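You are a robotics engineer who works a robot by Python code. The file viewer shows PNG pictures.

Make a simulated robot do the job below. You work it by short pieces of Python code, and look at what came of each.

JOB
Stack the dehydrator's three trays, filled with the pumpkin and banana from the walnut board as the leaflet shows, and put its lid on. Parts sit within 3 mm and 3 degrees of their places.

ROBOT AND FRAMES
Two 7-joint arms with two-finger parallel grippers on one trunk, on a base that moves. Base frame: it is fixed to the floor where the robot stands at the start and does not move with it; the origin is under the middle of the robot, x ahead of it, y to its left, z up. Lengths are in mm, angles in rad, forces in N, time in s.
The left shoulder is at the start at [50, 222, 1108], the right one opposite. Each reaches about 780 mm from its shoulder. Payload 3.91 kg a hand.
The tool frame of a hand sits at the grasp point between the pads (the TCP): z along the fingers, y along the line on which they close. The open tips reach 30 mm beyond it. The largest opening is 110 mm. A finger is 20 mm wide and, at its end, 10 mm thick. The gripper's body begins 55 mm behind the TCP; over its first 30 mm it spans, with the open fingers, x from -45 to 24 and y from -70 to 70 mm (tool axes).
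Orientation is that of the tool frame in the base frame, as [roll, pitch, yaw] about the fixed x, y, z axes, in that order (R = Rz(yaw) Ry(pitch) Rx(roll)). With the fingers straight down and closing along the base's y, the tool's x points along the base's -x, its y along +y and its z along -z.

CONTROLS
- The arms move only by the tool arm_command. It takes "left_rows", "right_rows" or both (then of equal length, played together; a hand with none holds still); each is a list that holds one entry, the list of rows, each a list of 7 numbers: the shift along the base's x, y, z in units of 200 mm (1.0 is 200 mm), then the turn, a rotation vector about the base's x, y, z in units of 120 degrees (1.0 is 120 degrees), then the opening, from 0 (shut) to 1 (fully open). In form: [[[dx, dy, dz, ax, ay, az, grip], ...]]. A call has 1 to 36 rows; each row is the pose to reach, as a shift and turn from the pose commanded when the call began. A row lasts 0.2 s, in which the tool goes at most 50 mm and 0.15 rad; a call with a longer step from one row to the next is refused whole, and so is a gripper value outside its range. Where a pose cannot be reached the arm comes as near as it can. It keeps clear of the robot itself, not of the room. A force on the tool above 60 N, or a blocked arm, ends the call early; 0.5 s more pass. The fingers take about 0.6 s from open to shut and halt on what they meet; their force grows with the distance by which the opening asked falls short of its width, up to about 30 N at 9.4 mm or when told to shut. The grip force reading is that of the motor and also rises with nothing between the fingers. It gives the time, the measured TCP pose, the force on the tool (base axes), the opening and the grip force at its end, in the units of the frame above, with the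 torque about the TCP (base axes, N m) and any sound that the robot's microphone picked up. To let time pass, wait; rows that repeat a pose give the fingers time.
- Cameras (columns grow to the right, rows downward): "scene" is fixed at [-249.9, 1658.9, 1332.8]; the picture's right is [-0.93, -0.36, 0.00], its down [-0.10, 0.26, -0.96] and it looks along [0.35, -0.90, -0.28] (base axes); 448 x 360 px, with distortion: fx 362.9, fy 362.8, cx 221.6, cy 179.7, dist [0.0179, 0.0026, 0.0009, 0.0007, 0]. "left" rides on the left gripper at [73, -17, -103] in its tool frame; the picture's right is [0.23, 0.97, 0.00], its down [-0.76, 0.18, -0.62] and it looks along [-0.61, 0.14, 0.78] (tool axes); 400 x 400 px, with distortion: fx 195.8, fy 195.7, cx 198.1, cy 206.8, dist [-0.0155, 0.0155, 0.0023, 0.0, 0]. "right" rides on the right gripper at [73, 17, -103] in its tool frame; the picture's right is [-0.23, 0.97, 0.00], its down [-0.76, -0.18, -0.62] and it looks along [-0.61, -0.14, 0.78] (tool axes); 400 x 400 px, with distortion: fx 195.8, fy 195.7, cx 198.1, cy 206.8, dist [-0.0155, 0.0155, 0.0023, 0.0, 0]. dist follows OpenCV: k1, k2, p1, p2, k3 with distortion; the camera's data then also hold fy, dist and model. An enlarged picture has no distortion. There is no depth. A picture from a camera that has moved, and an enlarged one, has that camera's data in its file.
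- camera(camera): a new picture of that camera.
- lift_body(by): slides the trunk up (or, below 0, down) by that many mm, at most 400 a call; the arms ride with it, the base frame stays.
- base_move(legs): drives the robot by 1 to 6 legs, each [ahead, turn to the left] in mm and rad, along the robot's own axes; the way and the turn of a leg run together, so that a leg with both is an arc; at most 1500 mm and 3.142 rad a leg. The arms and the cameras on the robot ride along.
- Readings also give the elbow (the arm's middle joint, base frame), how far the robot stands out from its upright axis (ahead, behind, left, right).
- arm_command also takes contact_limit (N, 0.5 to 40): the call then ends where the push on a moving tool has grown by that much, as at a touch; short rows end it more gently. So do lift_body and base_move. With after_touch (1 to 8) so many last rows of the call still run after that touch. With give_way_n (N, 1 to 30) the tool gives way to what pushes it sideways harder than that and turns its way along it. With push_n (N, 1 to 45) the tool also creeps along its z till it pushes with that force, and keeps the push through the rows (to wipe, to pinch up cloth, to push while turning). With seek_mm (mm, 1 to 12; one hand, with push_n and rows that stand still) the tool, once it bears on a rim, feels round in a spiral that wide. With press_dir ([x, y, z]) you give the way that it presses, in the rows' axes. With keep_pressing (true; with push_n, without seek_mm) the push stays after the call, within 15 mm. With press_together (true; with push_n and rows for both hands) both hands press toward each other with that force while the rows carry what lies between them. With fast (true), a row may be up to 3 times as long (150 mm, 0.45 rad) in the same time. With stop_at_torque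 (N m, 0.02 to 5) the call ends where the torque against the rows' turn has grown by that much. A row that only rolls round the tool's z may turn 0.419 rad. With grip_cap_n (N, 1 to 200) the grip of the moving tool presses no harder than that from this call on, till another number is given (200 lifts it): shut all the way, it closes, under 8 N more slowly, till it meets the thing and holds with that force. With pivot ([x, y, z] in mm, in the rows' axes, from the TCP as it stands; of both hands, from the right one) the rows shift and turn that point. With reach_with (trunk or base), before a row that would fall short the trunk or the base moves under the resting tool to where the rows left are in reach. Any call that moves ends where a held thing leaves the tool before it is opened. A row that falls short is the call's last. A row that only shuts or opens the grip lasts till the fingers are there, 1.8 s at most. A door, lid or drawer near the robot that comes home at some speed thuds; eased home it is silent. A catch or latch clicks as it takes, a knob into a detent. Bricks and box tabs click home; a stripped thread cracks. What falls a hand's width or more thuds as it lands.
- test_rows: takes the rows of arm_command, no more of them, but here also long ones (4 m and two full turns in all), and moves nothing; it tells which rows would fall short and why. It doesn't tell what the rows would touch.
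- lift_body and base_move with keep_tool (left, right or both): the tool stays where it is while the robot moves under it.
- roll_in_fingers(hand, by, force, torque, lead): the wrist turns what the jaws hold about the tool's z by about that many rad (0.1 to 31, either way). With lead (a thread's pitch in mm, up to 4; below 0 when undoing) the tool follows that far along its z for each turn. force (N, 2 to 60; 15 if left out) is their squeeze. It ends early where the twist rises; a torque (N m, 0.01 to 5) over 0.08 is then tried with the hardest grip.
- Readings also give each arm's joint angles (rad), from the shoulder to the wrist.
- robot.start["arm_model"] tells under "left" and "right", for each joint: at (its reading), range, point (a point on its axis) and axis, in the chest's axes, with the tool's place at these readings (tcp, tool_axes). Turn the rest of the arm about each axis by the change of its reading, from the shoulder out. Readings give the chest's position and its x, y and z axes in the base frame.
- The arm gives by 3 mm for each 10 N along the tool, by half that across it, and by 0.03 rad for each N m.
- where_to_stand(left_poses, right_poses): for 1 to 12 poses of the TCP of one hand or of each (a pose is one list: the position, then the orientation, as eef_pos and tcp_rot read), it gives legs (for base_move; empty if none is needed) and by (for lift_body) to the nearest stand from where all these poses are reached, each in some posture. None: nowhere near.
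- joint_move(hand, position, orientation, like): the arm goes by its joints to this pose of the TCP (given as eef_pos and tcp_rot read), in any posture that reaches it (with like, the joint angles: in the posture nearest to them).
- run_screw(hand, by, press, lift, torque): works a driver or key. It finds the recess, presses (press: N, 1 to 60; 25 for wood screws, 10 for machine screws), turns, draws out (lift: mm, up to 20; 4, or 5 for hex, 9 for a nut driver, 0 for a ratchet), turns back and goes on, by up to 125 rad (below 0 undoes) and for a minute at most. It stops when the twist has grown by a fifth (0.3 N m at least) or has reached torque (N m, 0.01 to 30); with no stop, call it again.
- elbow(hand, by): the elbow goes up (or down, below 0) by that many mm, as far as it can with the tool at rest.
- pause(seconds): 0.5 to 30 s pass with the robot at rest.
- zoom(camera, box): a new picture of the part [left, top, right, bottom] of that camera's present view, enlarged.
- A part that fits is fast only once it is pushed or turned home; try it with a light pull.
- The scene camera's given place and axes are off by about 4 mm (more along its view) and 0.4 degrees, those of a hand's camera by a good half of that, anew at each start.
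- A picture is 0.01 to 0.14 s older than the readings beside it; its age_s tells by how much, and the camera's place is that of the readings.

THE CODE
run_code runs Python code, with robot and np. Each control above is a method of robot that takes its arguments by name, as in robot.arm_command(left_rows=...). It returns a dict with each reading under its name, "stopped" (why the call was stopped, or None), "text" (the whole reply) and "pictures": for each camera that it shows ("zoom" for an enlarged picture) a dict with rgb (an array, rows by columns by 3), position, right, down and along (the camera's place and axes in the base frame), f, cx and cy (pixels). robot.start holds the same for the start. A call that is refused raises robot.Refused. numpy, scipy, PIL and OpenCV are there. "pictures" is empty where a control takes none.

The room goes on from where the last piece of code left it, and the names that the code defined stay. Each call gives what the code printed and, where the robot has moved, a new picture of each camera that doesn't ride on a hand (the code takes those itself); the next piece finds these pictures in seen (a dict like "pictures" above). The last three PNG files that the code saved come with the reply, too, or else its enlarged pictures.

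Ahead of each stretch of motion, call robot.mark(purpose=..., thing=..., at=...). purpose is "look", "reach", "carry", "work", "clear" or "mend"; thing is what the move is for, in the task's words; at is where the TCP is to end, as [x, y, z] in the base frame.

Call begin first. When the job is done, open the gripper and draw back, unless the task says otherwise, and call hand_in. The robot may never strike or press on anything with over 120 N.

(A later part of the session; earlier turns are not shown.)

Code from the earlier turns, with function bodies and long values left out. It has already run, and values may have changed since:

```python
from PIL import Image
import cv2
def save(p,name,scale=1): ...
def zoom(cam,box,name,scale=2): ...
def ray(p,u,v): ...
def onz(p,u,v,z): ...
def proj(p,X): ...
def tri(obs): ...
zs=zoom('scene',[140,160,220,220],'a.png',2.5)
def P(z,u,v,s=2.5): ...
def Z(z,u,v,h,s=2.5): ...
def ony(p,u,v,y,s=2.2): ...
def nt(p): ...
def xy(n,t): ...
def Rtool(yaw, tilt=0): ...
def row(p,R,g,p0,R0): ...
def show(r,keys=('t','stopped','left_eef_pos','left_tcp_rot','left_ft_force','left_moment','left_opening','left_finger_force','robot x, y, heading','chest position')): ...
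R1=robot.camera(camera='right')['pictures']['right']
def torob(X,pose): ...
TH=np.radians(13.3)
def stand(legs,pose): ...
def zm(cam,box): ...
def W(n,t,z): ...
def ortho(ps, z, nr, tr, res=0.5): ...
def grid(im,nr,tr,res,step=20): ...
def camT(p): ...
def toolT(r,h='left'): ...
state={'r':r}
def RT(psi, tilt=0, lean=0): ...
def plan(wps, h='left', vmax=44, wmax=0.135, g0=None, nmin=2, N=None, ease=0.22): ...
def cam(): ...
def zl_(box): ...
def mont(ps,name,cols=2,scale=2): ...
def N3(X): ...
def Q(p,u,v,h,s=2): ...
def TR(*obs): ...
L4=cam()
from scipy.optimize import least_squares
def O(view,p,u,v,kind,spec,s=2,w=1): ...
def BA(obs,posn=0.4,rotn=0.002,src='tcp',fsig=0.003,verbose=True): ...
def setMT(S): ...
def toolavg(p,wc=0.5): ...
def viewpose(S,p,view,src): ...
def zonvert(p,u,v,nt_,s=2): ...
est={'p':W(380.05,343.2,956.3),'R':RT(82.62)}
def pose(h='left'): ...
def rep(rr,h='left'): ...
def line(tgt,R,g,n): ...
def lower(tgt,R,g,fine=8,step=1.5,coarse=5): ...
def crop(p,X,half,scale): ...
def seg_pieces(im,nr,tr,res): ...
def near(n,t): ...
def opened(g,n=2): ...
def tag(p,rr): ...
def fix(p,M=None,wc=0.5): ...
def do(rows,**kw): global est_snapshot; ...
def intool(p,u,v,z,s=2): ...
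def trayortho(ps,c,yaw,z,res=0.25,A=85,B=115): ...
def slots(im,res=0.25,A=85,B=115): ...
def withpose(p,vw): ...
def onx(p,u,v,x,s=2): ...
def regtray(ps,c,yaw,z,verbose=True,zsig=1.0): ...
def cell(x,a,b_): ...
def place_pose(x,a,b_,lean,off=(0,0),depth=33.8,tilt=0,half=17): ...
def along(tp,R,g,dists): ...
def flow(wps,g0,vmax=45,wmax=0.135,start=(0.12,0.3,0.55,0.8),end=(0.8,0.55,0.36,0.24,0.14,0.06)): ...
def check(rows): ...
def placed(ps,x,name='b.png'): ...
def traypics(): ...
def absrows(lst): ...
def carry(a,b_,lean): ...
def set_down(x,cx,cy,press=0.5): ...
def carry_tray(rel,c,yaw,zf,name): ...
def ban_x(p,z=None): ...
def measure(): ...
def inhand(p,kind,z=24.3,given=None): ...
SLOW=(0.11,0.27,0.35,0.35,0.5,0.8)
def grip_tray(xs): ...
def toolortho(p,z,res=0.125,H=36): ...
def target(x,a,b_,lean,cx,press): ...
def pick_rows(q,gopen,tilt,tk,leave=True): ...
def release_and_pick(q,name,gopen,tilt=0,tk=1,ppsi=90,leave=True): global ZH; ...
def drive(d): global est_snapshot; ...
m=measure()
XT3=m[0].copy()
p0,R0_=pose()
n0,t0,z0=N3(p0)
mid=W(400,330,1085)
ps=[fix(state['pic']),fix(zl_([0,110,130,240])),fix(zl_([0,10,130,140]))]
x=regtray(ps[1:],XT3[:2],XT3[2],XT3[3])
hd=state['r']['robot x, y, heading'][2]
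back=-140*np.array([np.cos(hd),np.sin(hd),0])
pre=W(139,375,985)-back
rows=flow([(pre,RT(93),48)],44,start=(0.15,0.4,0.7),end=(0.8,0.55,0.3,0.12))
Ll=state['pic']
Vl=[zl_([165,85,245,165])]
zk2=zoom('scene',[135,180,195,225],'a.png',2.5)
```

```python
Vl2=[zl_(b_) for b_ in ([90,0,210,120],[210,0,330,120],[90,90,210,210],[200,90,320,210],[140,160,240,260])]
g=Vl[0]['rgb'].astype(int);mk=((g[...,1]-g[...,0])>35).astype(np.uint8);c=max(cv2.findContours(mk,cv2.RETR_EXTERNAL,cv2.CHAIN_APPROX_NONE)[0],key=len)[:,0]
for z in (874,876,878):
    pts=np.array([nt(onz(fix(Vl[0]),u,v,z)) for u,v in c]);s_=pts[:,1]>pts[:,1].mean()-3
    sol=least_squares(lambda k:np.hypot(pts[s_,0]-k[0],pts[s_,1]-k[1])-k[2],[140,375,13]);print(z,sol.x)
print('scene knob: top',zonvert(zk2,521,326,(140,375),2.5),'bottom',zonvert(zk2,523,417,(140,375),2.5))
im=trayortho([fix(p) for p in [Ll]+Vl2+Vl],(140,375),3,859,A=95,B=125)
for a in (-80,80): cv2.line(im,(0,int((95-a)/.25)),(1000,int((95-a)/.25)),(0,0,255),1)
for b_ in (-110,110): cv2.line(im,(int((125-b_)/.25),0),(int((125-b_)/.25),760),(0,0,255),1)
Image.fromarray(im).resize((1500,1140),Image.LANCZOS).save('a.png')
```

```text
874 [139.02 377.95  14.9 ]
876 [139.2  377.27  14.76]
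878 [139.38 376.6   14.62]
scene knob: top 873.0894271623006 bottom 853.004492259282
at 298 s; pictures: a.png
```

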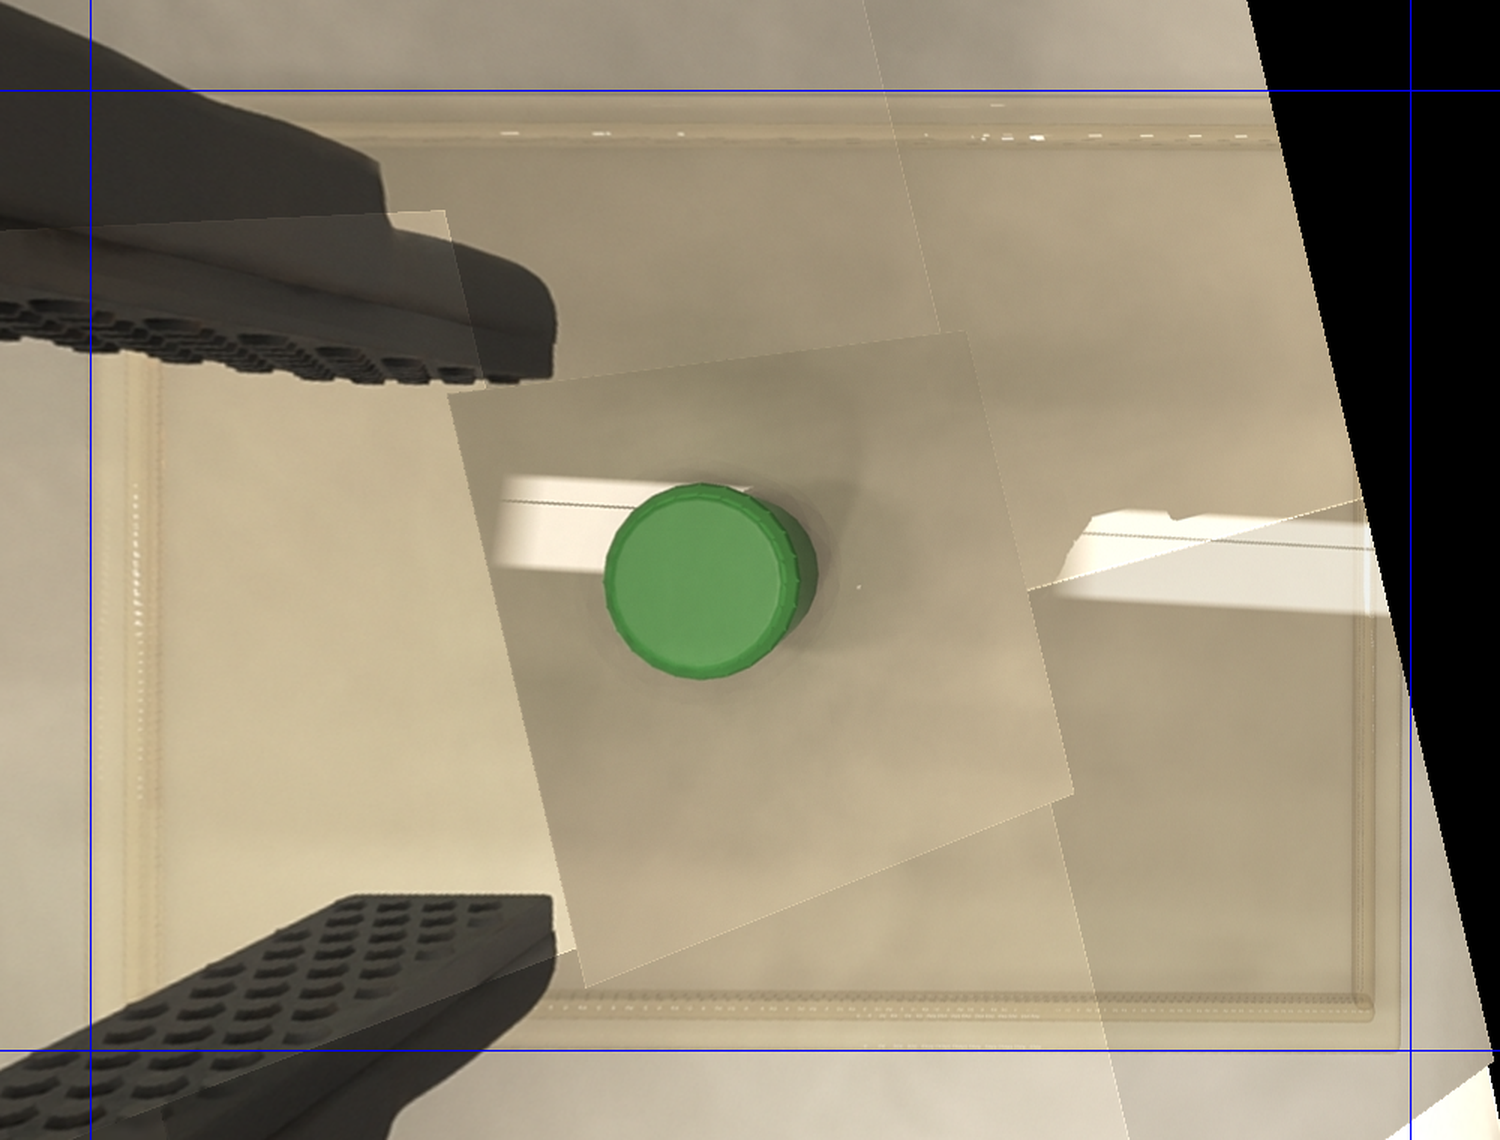

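```python
tgt=W(139.45,376.3,893);Rk=RT(92.82)
rows=flow([(tgt+[0,0,45],Rk,42),(tgt,Rk,40)],48,start=(0.15,0.4,0.6),end=(0.36,0.24,0.14,0.06));rows+=[rows[-1],rows[-1][:6]+[0.0]];check(rows)
rr=do(rows,grip_cap_n=200);assert not rr['stopped']
def lidpics(): return [state['pic']]+[zl_(b_) for b_ in ([20,0,150,130],[20,100,150,230],[270,60,400,190],[250,130,380,260],[130,100,270,240])]
def lidview(ps,name,dz=34):
    p0,R0=pose();psi=np.degrees(np.arctan2(-R0.as_matrix()[1,0],-R0.as_matrix()[0,0])-TH)
    im=trayortho([fix(p) for p in ps],nt(p0),psi-90,p0[2]-dz,A=95,B=125)
    for a in (-80,80): cv2.line(im,(0,int((95-a)/.25)),(1000,int((95-a)/.25)),(0,0,255),1)
    Image.fromarray(im).resize((1500,1140),Image.LANCZOS).save(name)
lidview(lidpics(),'a.png')
p0,R0_=pose()
robot.mark(purpose='carry',thing='lid onto the top tray',at=list(W(579.4,325.9,1054.6)))
rows=flow([(p0+[0,0,25],R0_,0),(W(150,376,990),R0_,0)],0,vmax=30,start=(0.1,0.25,0.5,0.8),end=(0.7,0.4,0.15));check(rows)
rr=do(rows);assert not rr['stopped']
lidview(lidpics(),'b.png');zoom('scene',[120,135,220,215],'c.png',2);
```

```text
t 300.5 ntz [139.6 375.9 892.4] psi 93.1 zdir [0.  0.2] F [0.6 0.1 0.2] M [0.0, -0.01, -0.01] open 28.8 29.8 chest 1103.1 q [0.24, 1.74, -0.41, 2.43, -1.58, 1.34, 0.66] elbow [ 288.  615. 1150.]  
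   meas-cmd [ 0.45 -0.49  0.22] [0.19 0.01 0.23] est [139.59 376.15 893.07]
t 302.5 ntz [151.  375.3 990.8] psi 93.0 zdir [0.  0.2] F [ 1.  -0.4 -2.8] M [-0.02, -0.02, 0.04] open 28.8 30.3 chest 1103.0 q [0.41, 1.87, -0.22, 2.36, -1.23, 1.52, 0.55] elbow [ 274.  636. 1190.]  
   meas-cmd [ 0.47 -1.52  1.12] [0.17 0.04 0.06] est [150.14 375.55 990.34]
at 302 s; pictures: scene, a.png, b.png, c.png
```

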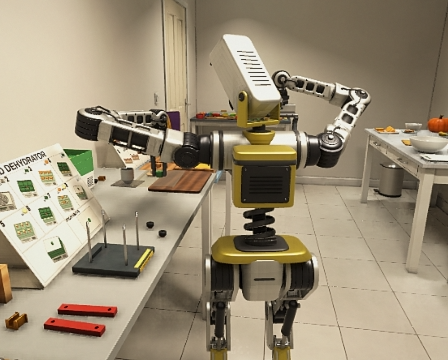

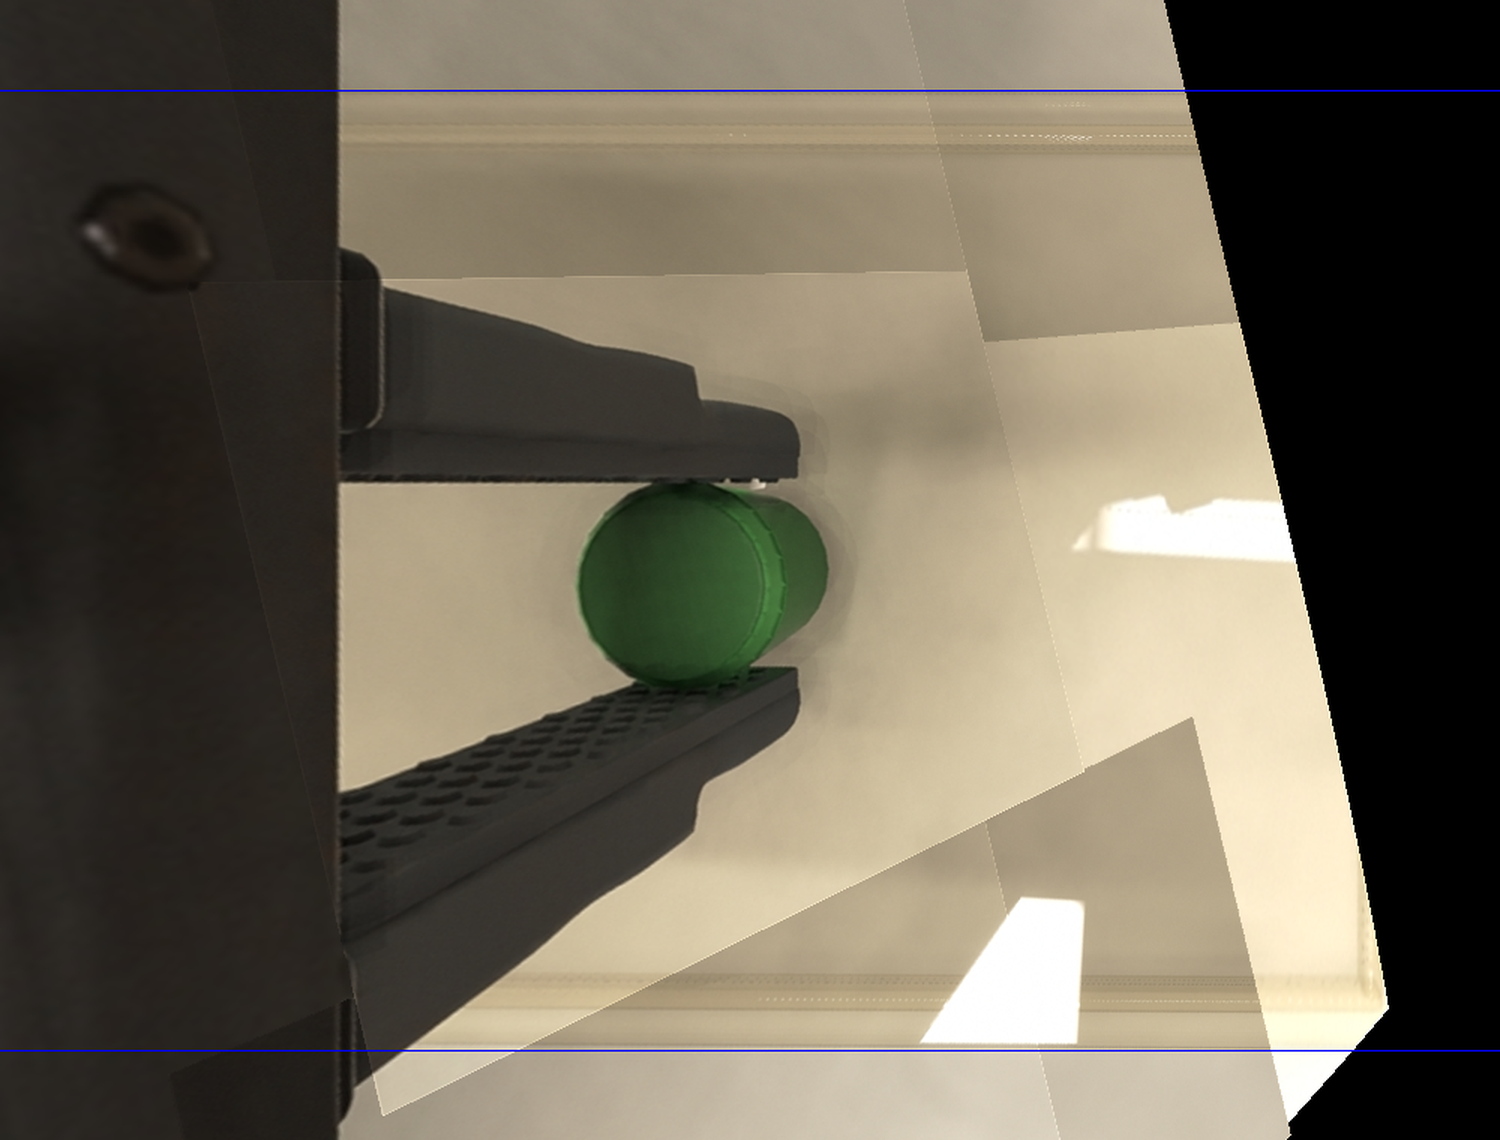

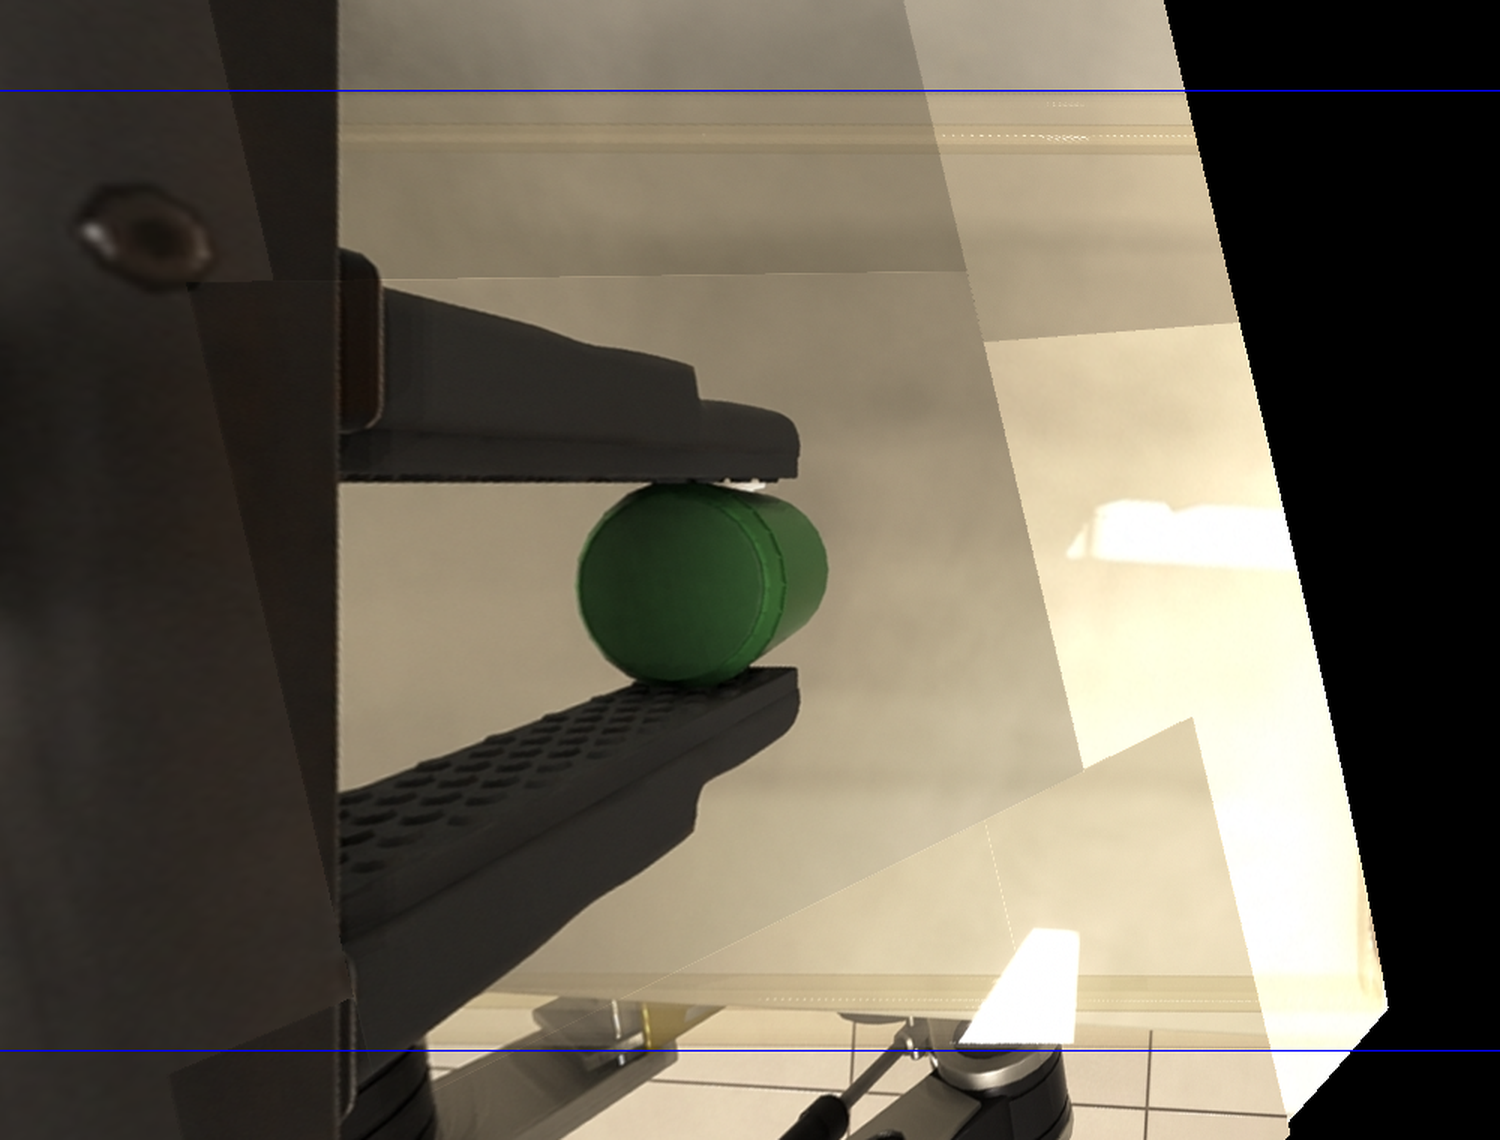

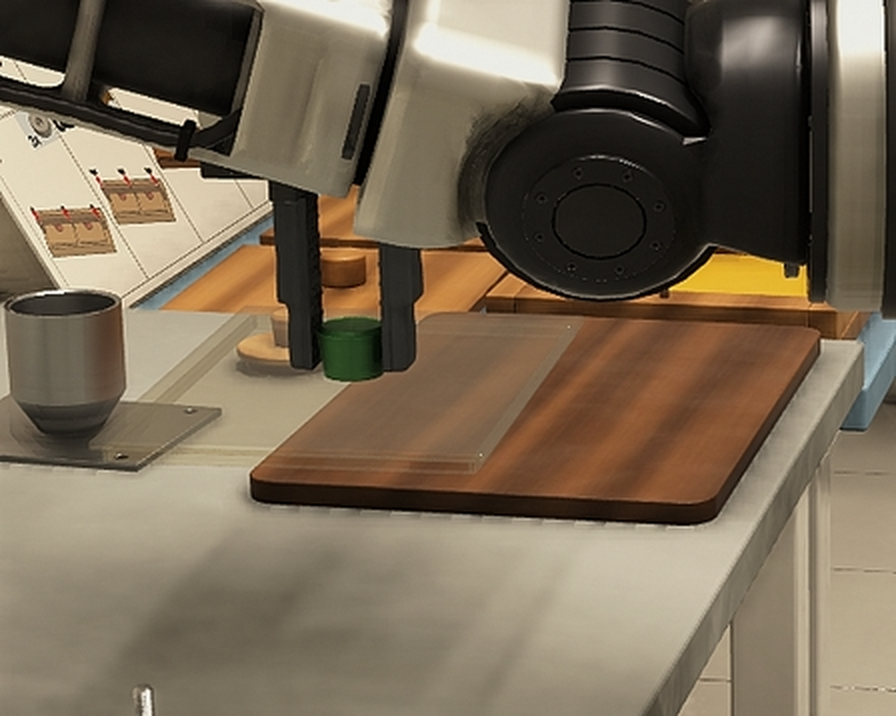

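```python
rr=drive(225);assert not rr['stopped'] and abs(rr['left_opening']-28.8)<1
p0,R0_=pose();n0,t0,z0=N3(p0)
tpL=W(579.3,326.0,1054.6);RL=RT(89.55+0.1)
rows=flow([(W(n0+70,t0+30,1045),RT(92),0),(W(390,260,1084),RT(90.7),0),(W(545,322,1084),RL,0),(tpL+[0,0,16],RL,0)],0,vmax=34,start=(0.1,0.25,0.5,0.8),end=(0.8,0.55,0.3,0.12));check(rows)
rr=do(rows);assert not rr['stopped']
ps=lidpics();lidview(ps,'a.png');zoom('scene',[65,130,120,175],'b.png',2.5);save(state['pic'],'l.png',2)
try: x=regtray(traypics(),(579.5,325.8),-0.5,991.7)
except Exception as e: print(e)
```

```text
t 304.4 ntz [192.3 155.1 990.4] psi 93.1 zdir [0.  0.2] F [-0.1  0.2 -1.6] M [0.0, 0.0, 0.03] open 28.8 30.1 chest 1105.1 q [0.41, 1.87, -0.22, 2.36, -1.23, 1.52, 0.55] elbow [ 316.  416. 1186.]  
robot [-191.48  357.94] -79.24744221955775 shoulder [  36.36  347.56 1105.06]
t 308.9 ntz [ 580.2  324.6 1069.6] psi 89.8 zdir [0.1 0.1] F [ 0.4 -0.2 -1.7] M [-0.01, 0.02, -0.03] open 28.8 29.7 chest 1102.4 q [0.34, 1.91, -0.41, 0.67, -1.34, 1.78, -1.19] elbow [ 314.  408. 1198.]  
   meas-cmd [ 0.55 -1.33  0.03] [ 0.27 -0.05  0.19] est [ 579.63  325.2  1070.62]
tray [579.   325.65  -0.76 991.59] n slots 5 med res 0.09
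at 309 s; pictures: scene, a.png, b.png, l.png
```

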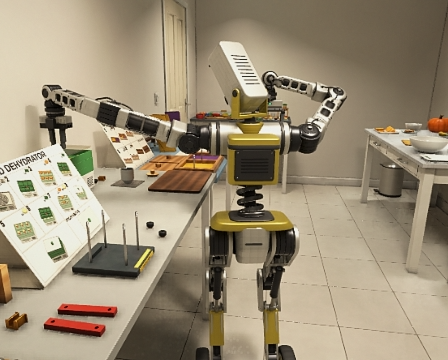

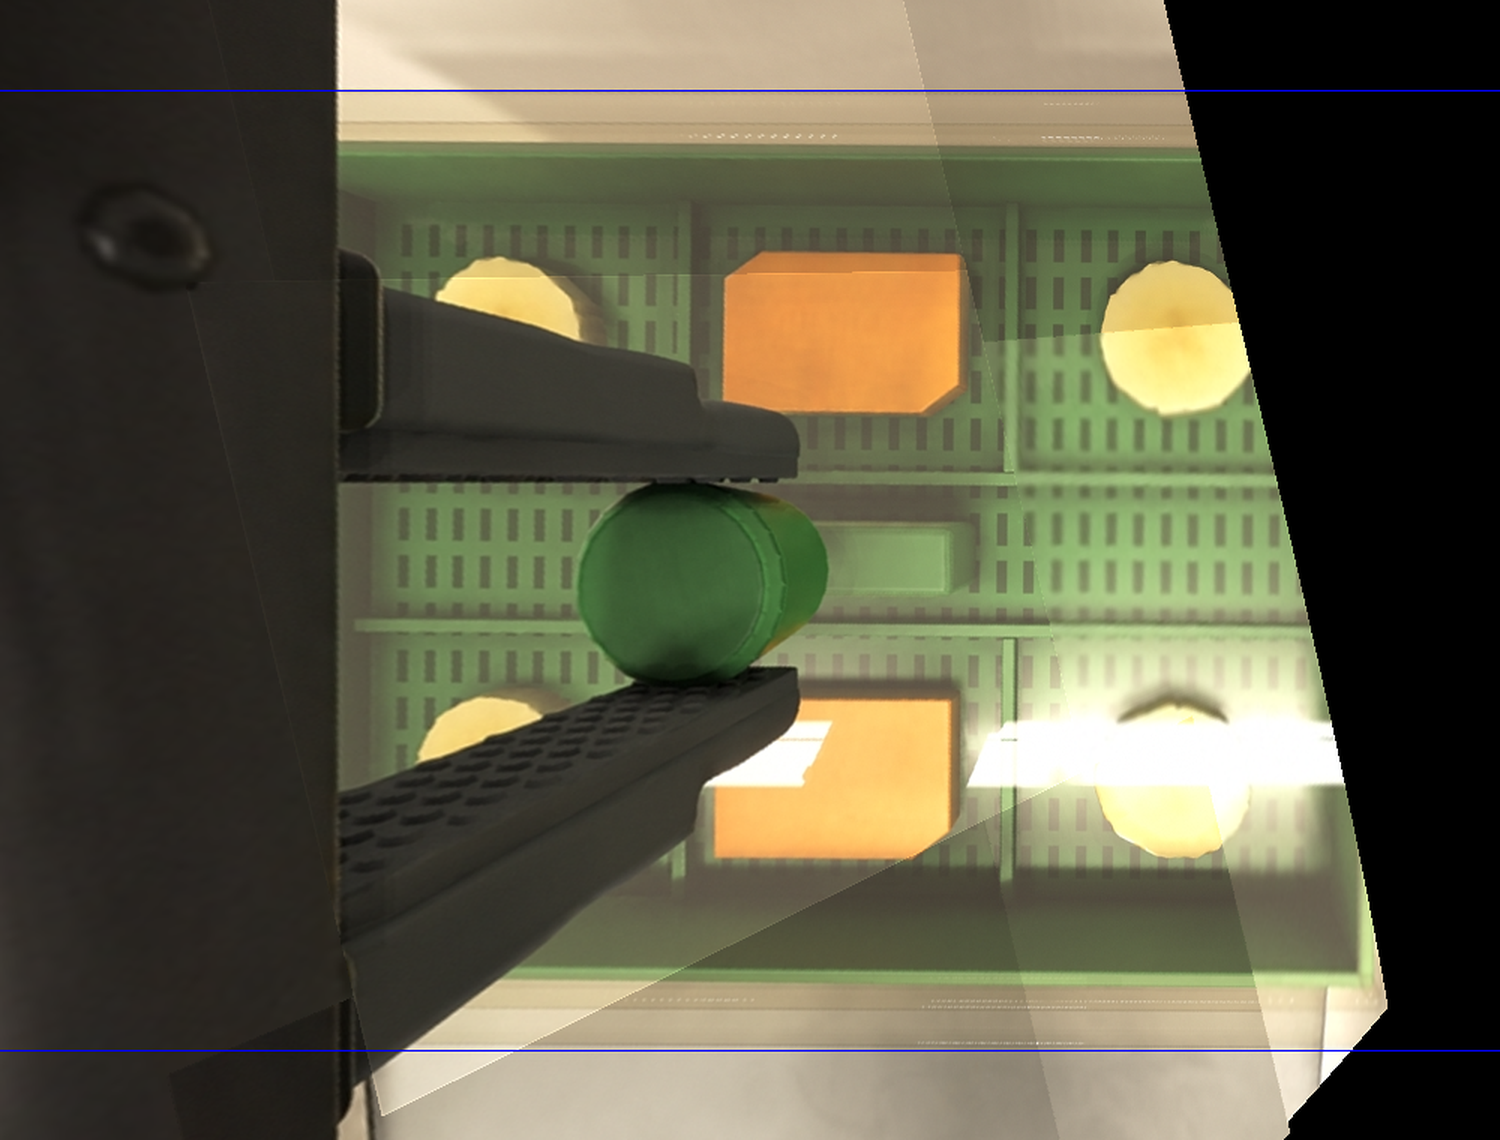

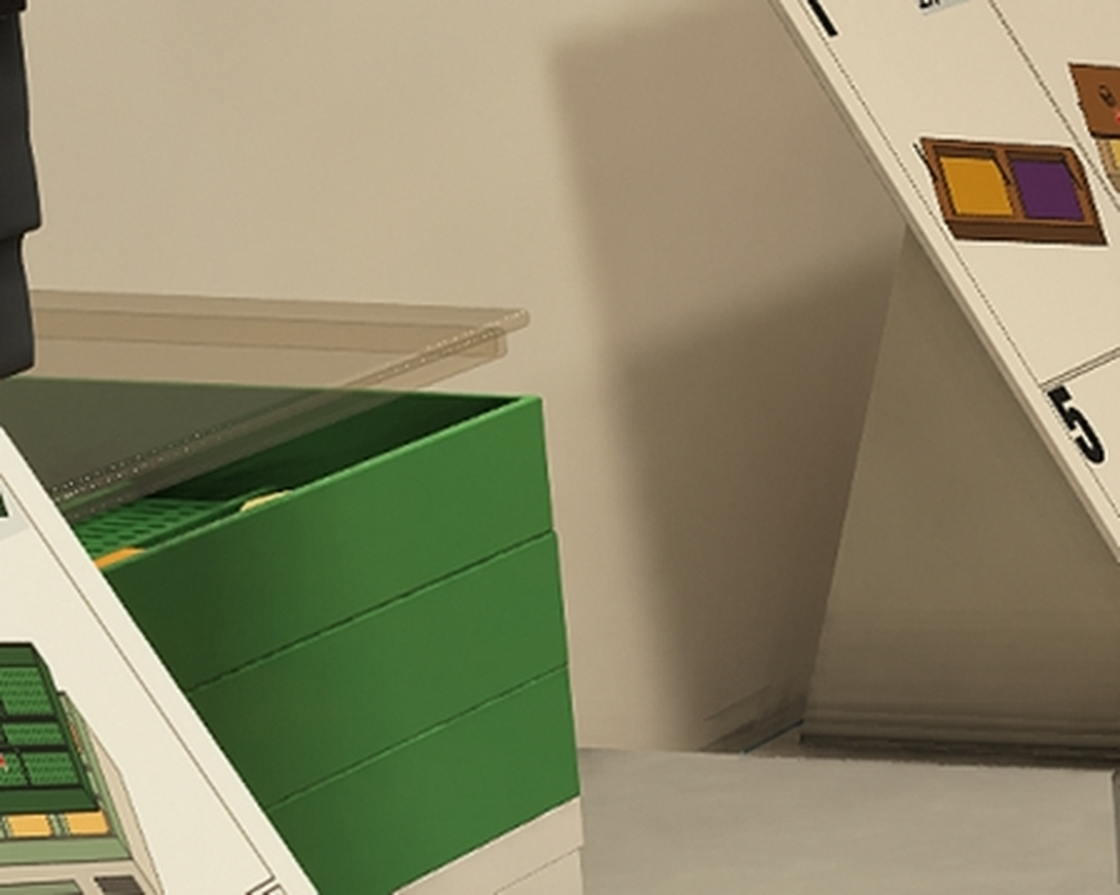

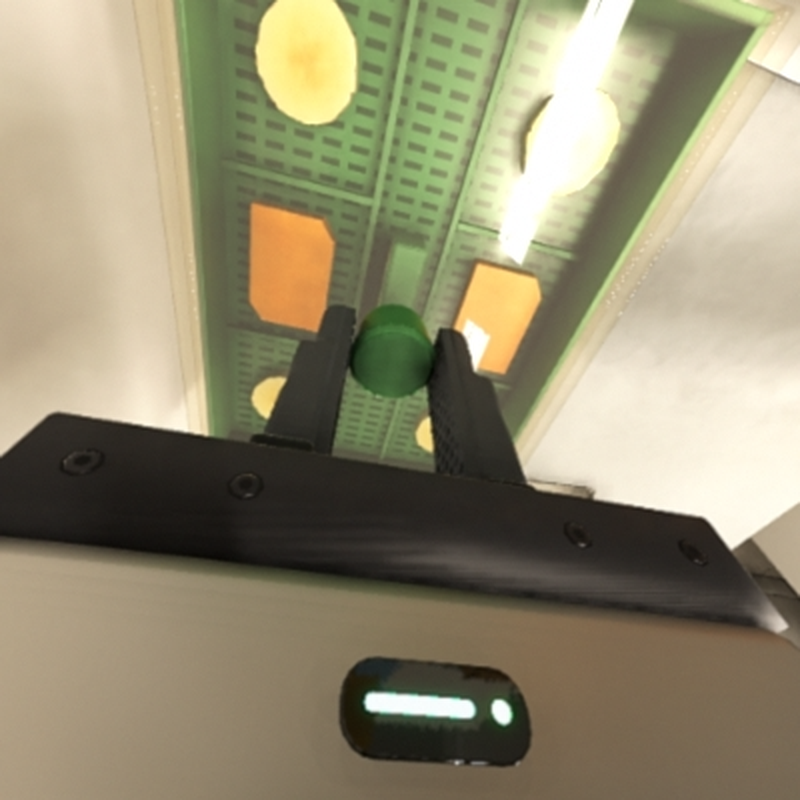

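```python
THR=0.9
def slots(im,res=0.25,A=85,B=115):
    g=im[...,1].astype(np.float32);bg=cv2.morphologyEx(cv2.GaussianBlur(g,(0,0),1),cv2.MORPH_CLOSE,np.ones((int(5/res),int(5/res)),np.uint8))
    ratio=cv2.GaussianBlur(g,(0,0),1.0)/np.maximum(bg,1)
    m=((ratio<THR)&(bg>70)).astype(np.uint8)
    n,lab,stt,cen=cv2.connectedComponentsWithStats(m);out=[]
    for i in range(1,n):
        w,h,ar=stt[i,2]*res,stt[i,3]*res,stt[i,4]*res*res
        if 1.5<w<3.8 and 6.4<h<9.6 and ar>0.65*w*h: out.append((A-cen[i,1]*res,B-cen[i,0]*res,w,h))
    return np.array(out)
TPs=[fix(zl_(b_)) for b_ in ([110,0,230,120],[190,0,310,120],[100,90,220,210],[190,90,310,210])]
x=regtray(TPs,(579.2,325.8),-0.6,991.7)
p0,R0=pose();psi=np.degrees(np.arctan2(-R0.as_matrix()[1,0],-R0.as_matrix()[0,0])-TH);print(N3(p0),psi)
Image.fromarray(placed([fix(state['pic'])]+TPs,x)).save('a.png')
```

```text
tray [578.93 325.73  -0.75 991.36] n slots 101 med res 0.05
[ 579.63  325.2  1070.62] 89.76343606378482
at 309 s; pictures: a.png
```

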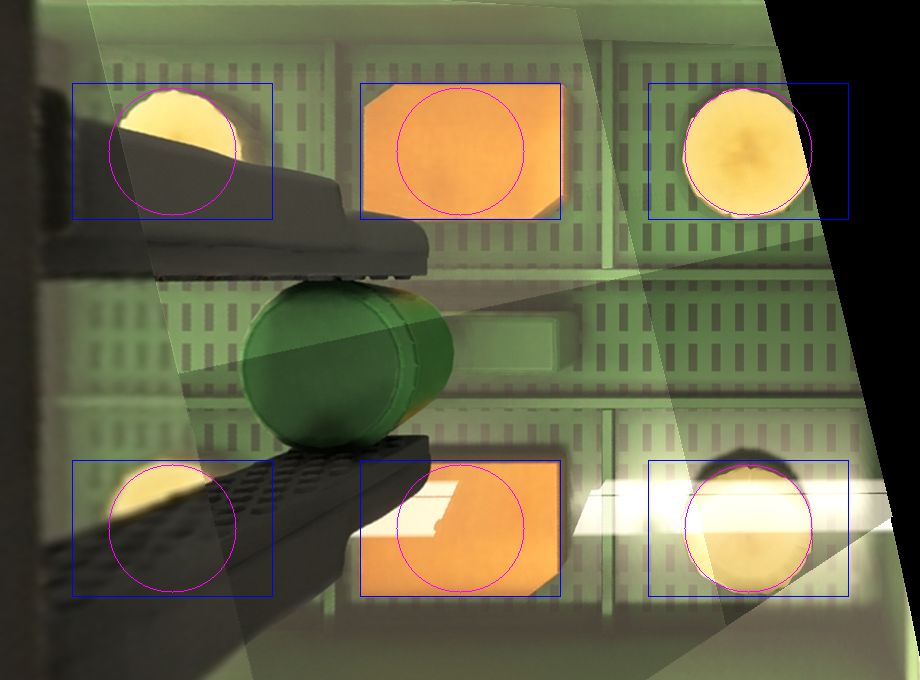

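```python
zseat=x[3]+25.75+37
rows=lower(W(578.85,325.85,zseat-3.5),RT(89.35),0,fine=12)
rr=do(rows,contact_limit=8)
print('seat height vs plan',est['p'][2]-zseat)
ps=lidpics();lidview(ps,'a.png');zoom('scene',[65,130,120,175],'b.png',2.5);
```

```text
t 311.6 ntz [ 578.7  326.8 1054.9] psi 89.4 zdir [ 0.  -0.3] F [-1.3  0.3  0.5] M [0.02, -0.12, 0.0] open 28.8 30.0 chest 1102.3 q [0.46, 1.89, -0.52, 0.72, -1.34, 1.76, -1.18] elbow [ 311.  421. 1186.] STOP stopped in row 10 (left hand): the force on the tool changed by as much as was asked; the commanded pose now lies on the row's line, as far along as the tool got
  >> ["stopped in row 10 (left hand): the force on the tool changed by as much as was asked; the commanded pose now lies on the row's line, as far along as the tool got"]
   meas-cmd [0.23 1.45 3.84] [-0.34 -0.13 -0.03] est [ 579.08  327.3  1054.45]
seat height vs plan 0.3361801553776331
at 312 s; pictures: scene, a.png, b.png
```

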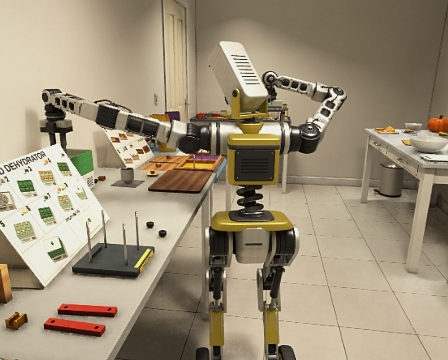

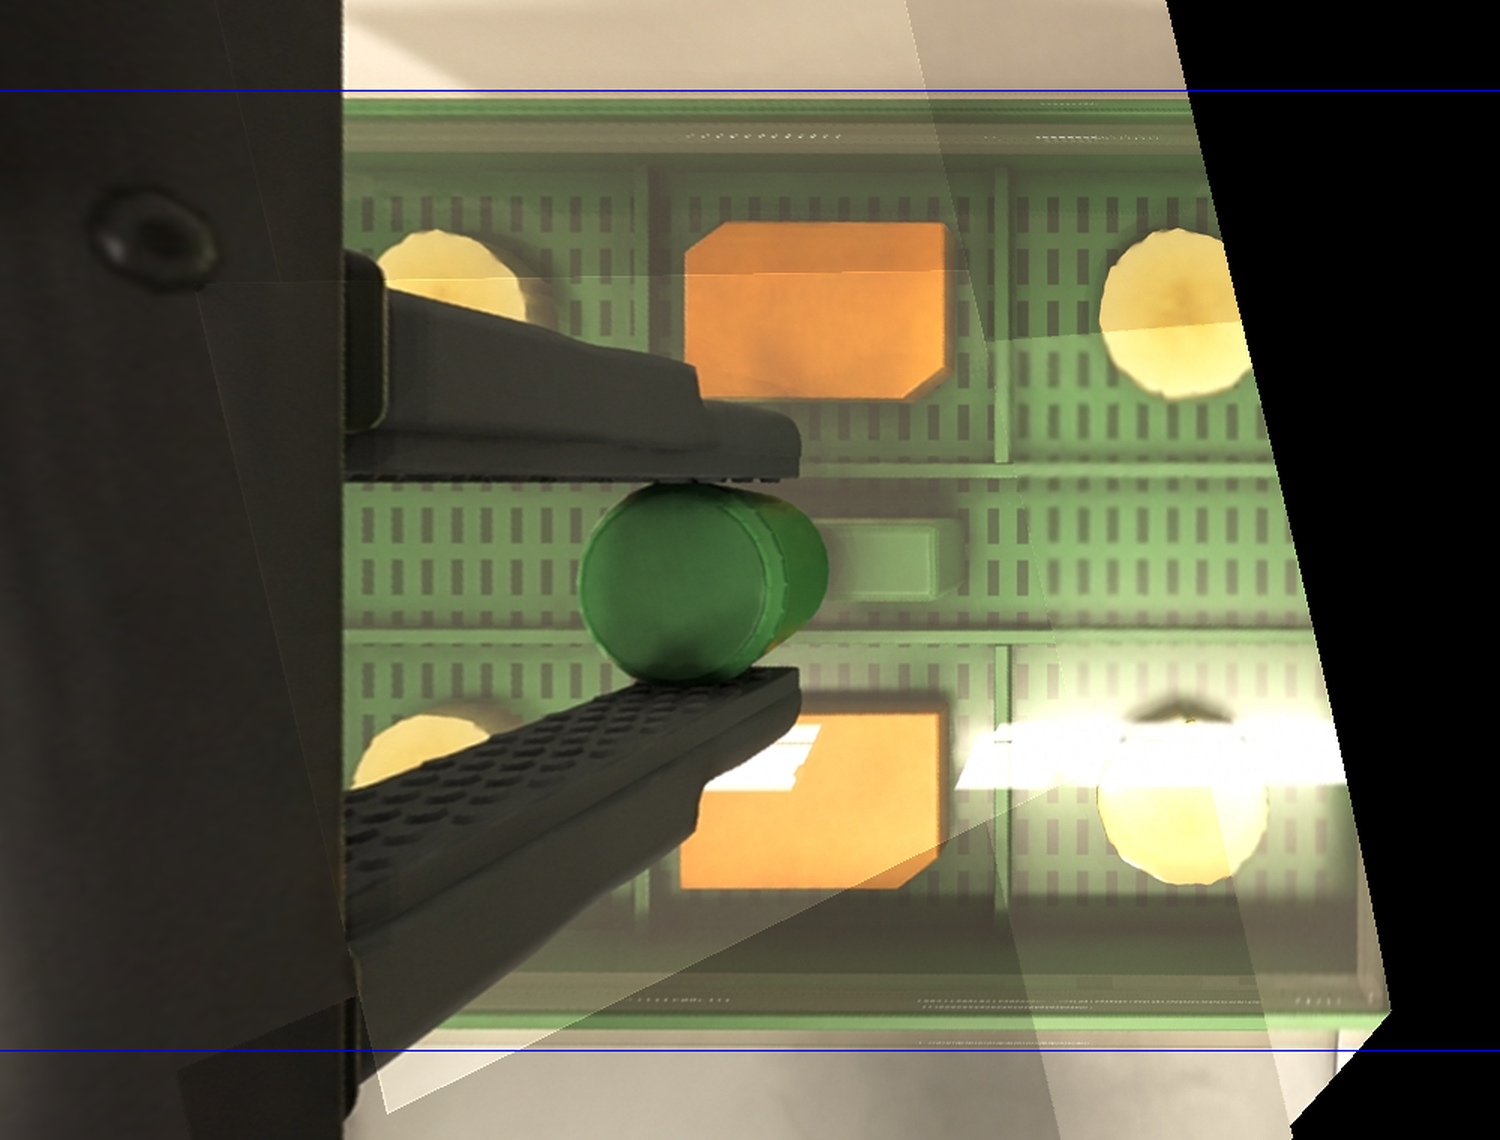

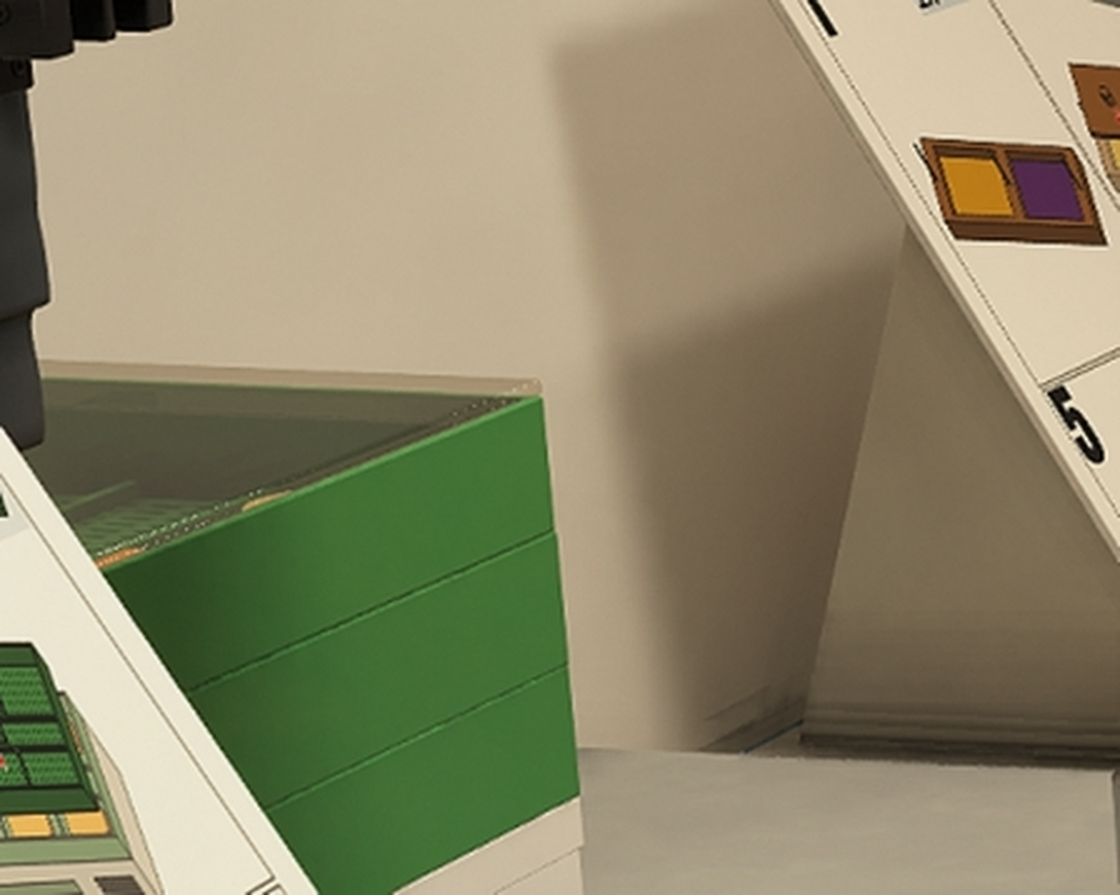

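```python
p0,R0_=pose();n0,t0,z0=N3(p0);fin=W(370,320,1120)
rows=opened(55,1)+flow([(p0+[0,0,12],R0_,55),(W(n0-3,t0,z0+36),R0_,65),(W(n0-70,t0-3,z0+54),R0_,90),(fin,R0_,110)],55,start=(0.11,0.27,0.35,0.5,0.8),end=(0.8,0.55,0.3,0.12));check(rows)
robot.mark(purpose='clear',thing='lid',at=list(fin))
rr=do(rows)
mont([state['pic'],zl_([0,20,200,220])],'a.png')
zoom('scene',[65,130,120,175],'b.png',2.5);zoom('scene',[40,120,240,280],'c.png',2.5);
```

```text
t 315.3 ntz [ 370.1  319.1 1119.6] psi 89.2 zdir [-0.3 -0.3] F [-0.2  0.1  0.5] M [0.03, -0.03, 0.01] open 107.5 0.1 chest 1102.1 q [0.93, 2.44, -0.78, 1.81, -1.01, 1.76, -0.58] elbow [ 206.  549. 1246.]  
   meas-cmd [-0.28 -1.02 -1.03] [ 0.03  0.33 -0.14] est [ 369.83  319.39 1119.38]
at 315 s; pictures: scene, a.png, b.png, c.png
```

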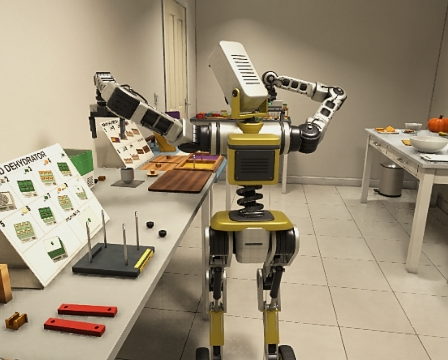

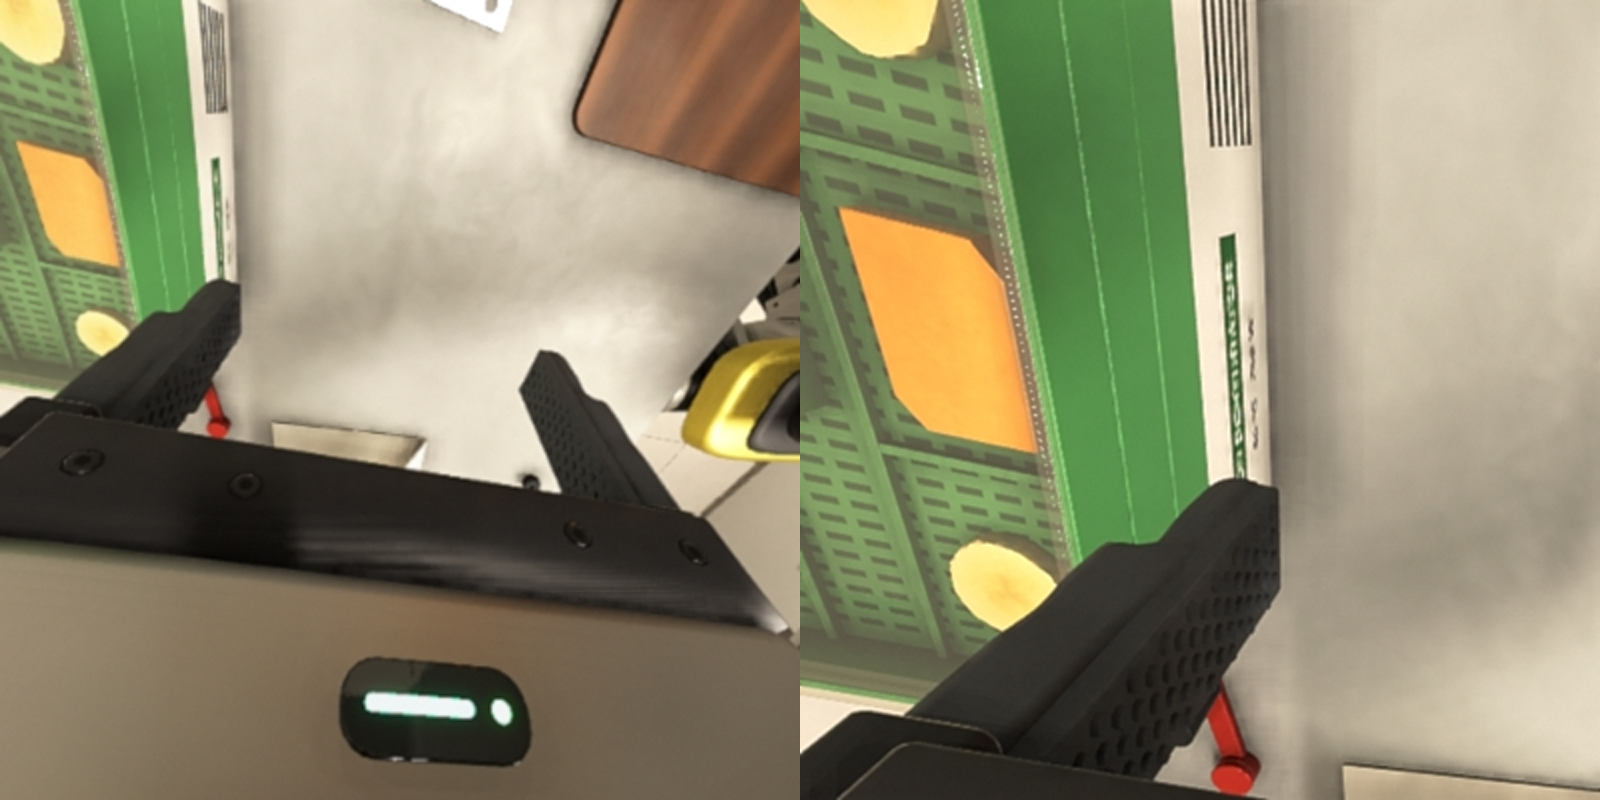

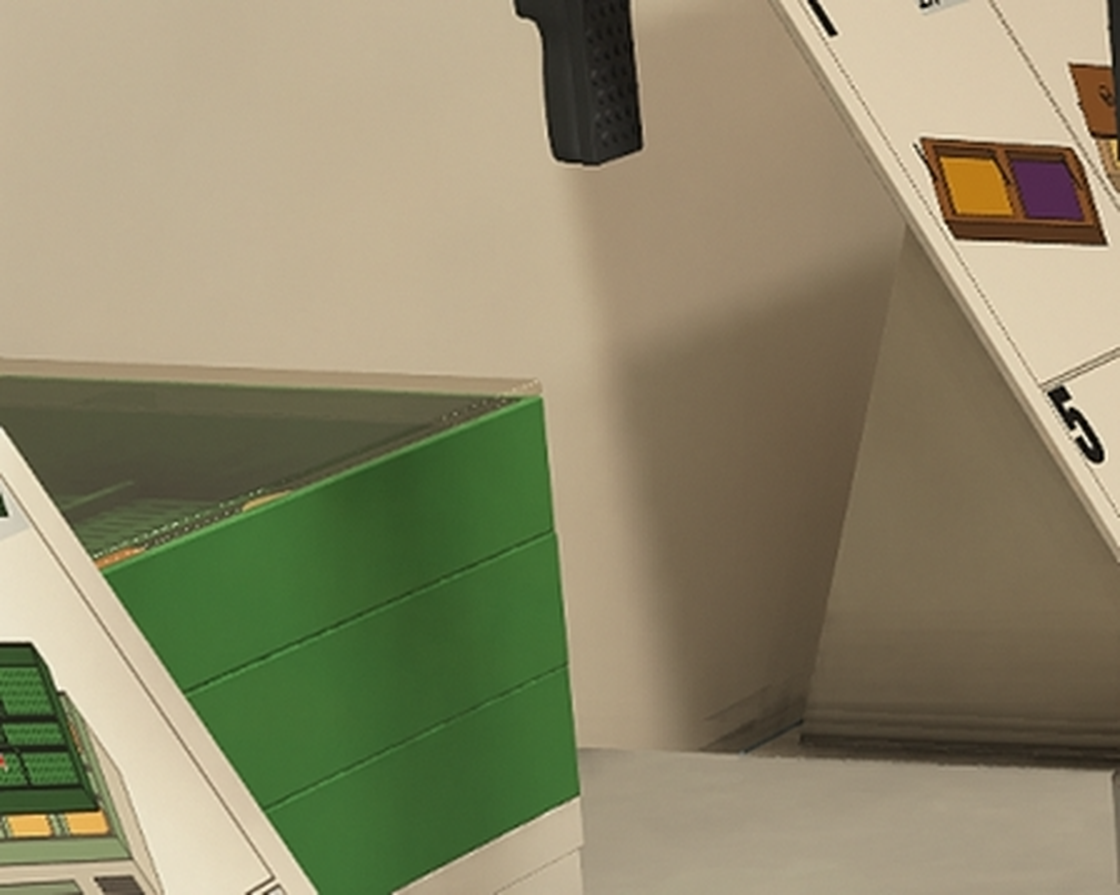

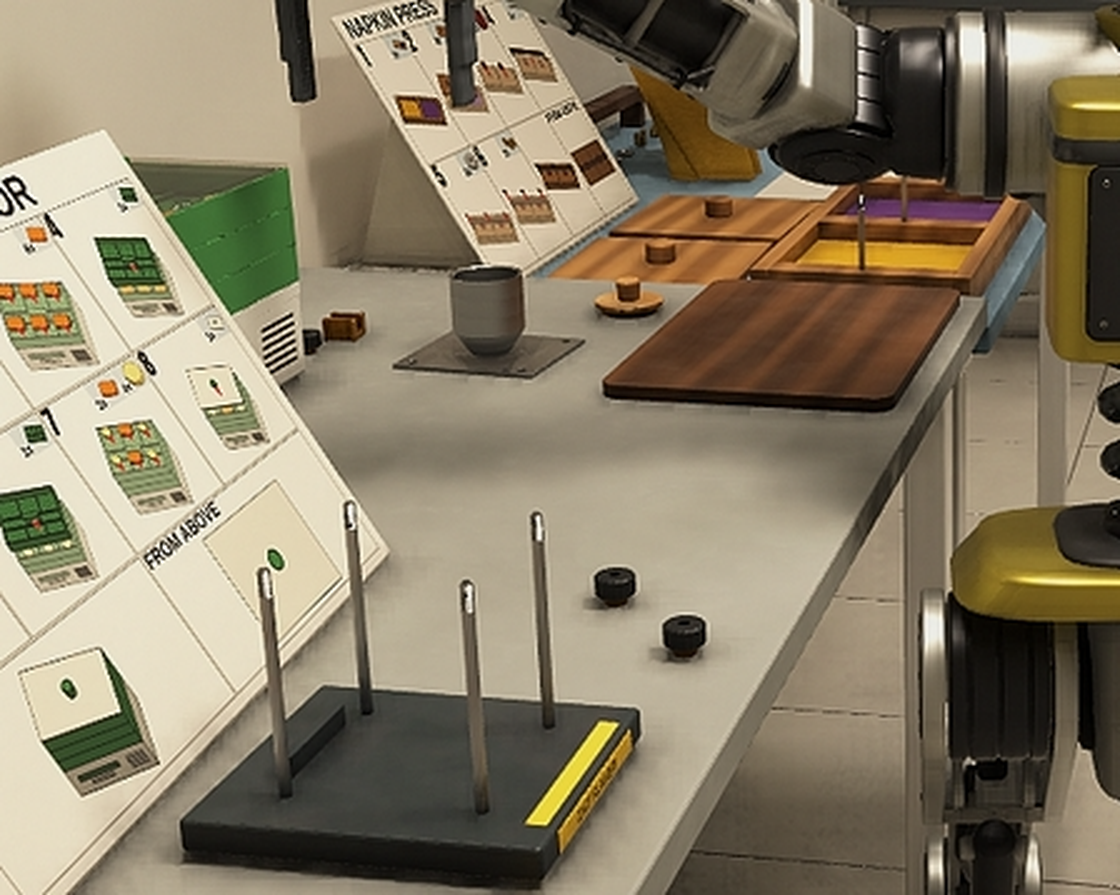

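Request:
hand_in()

```text
Handed in.
```

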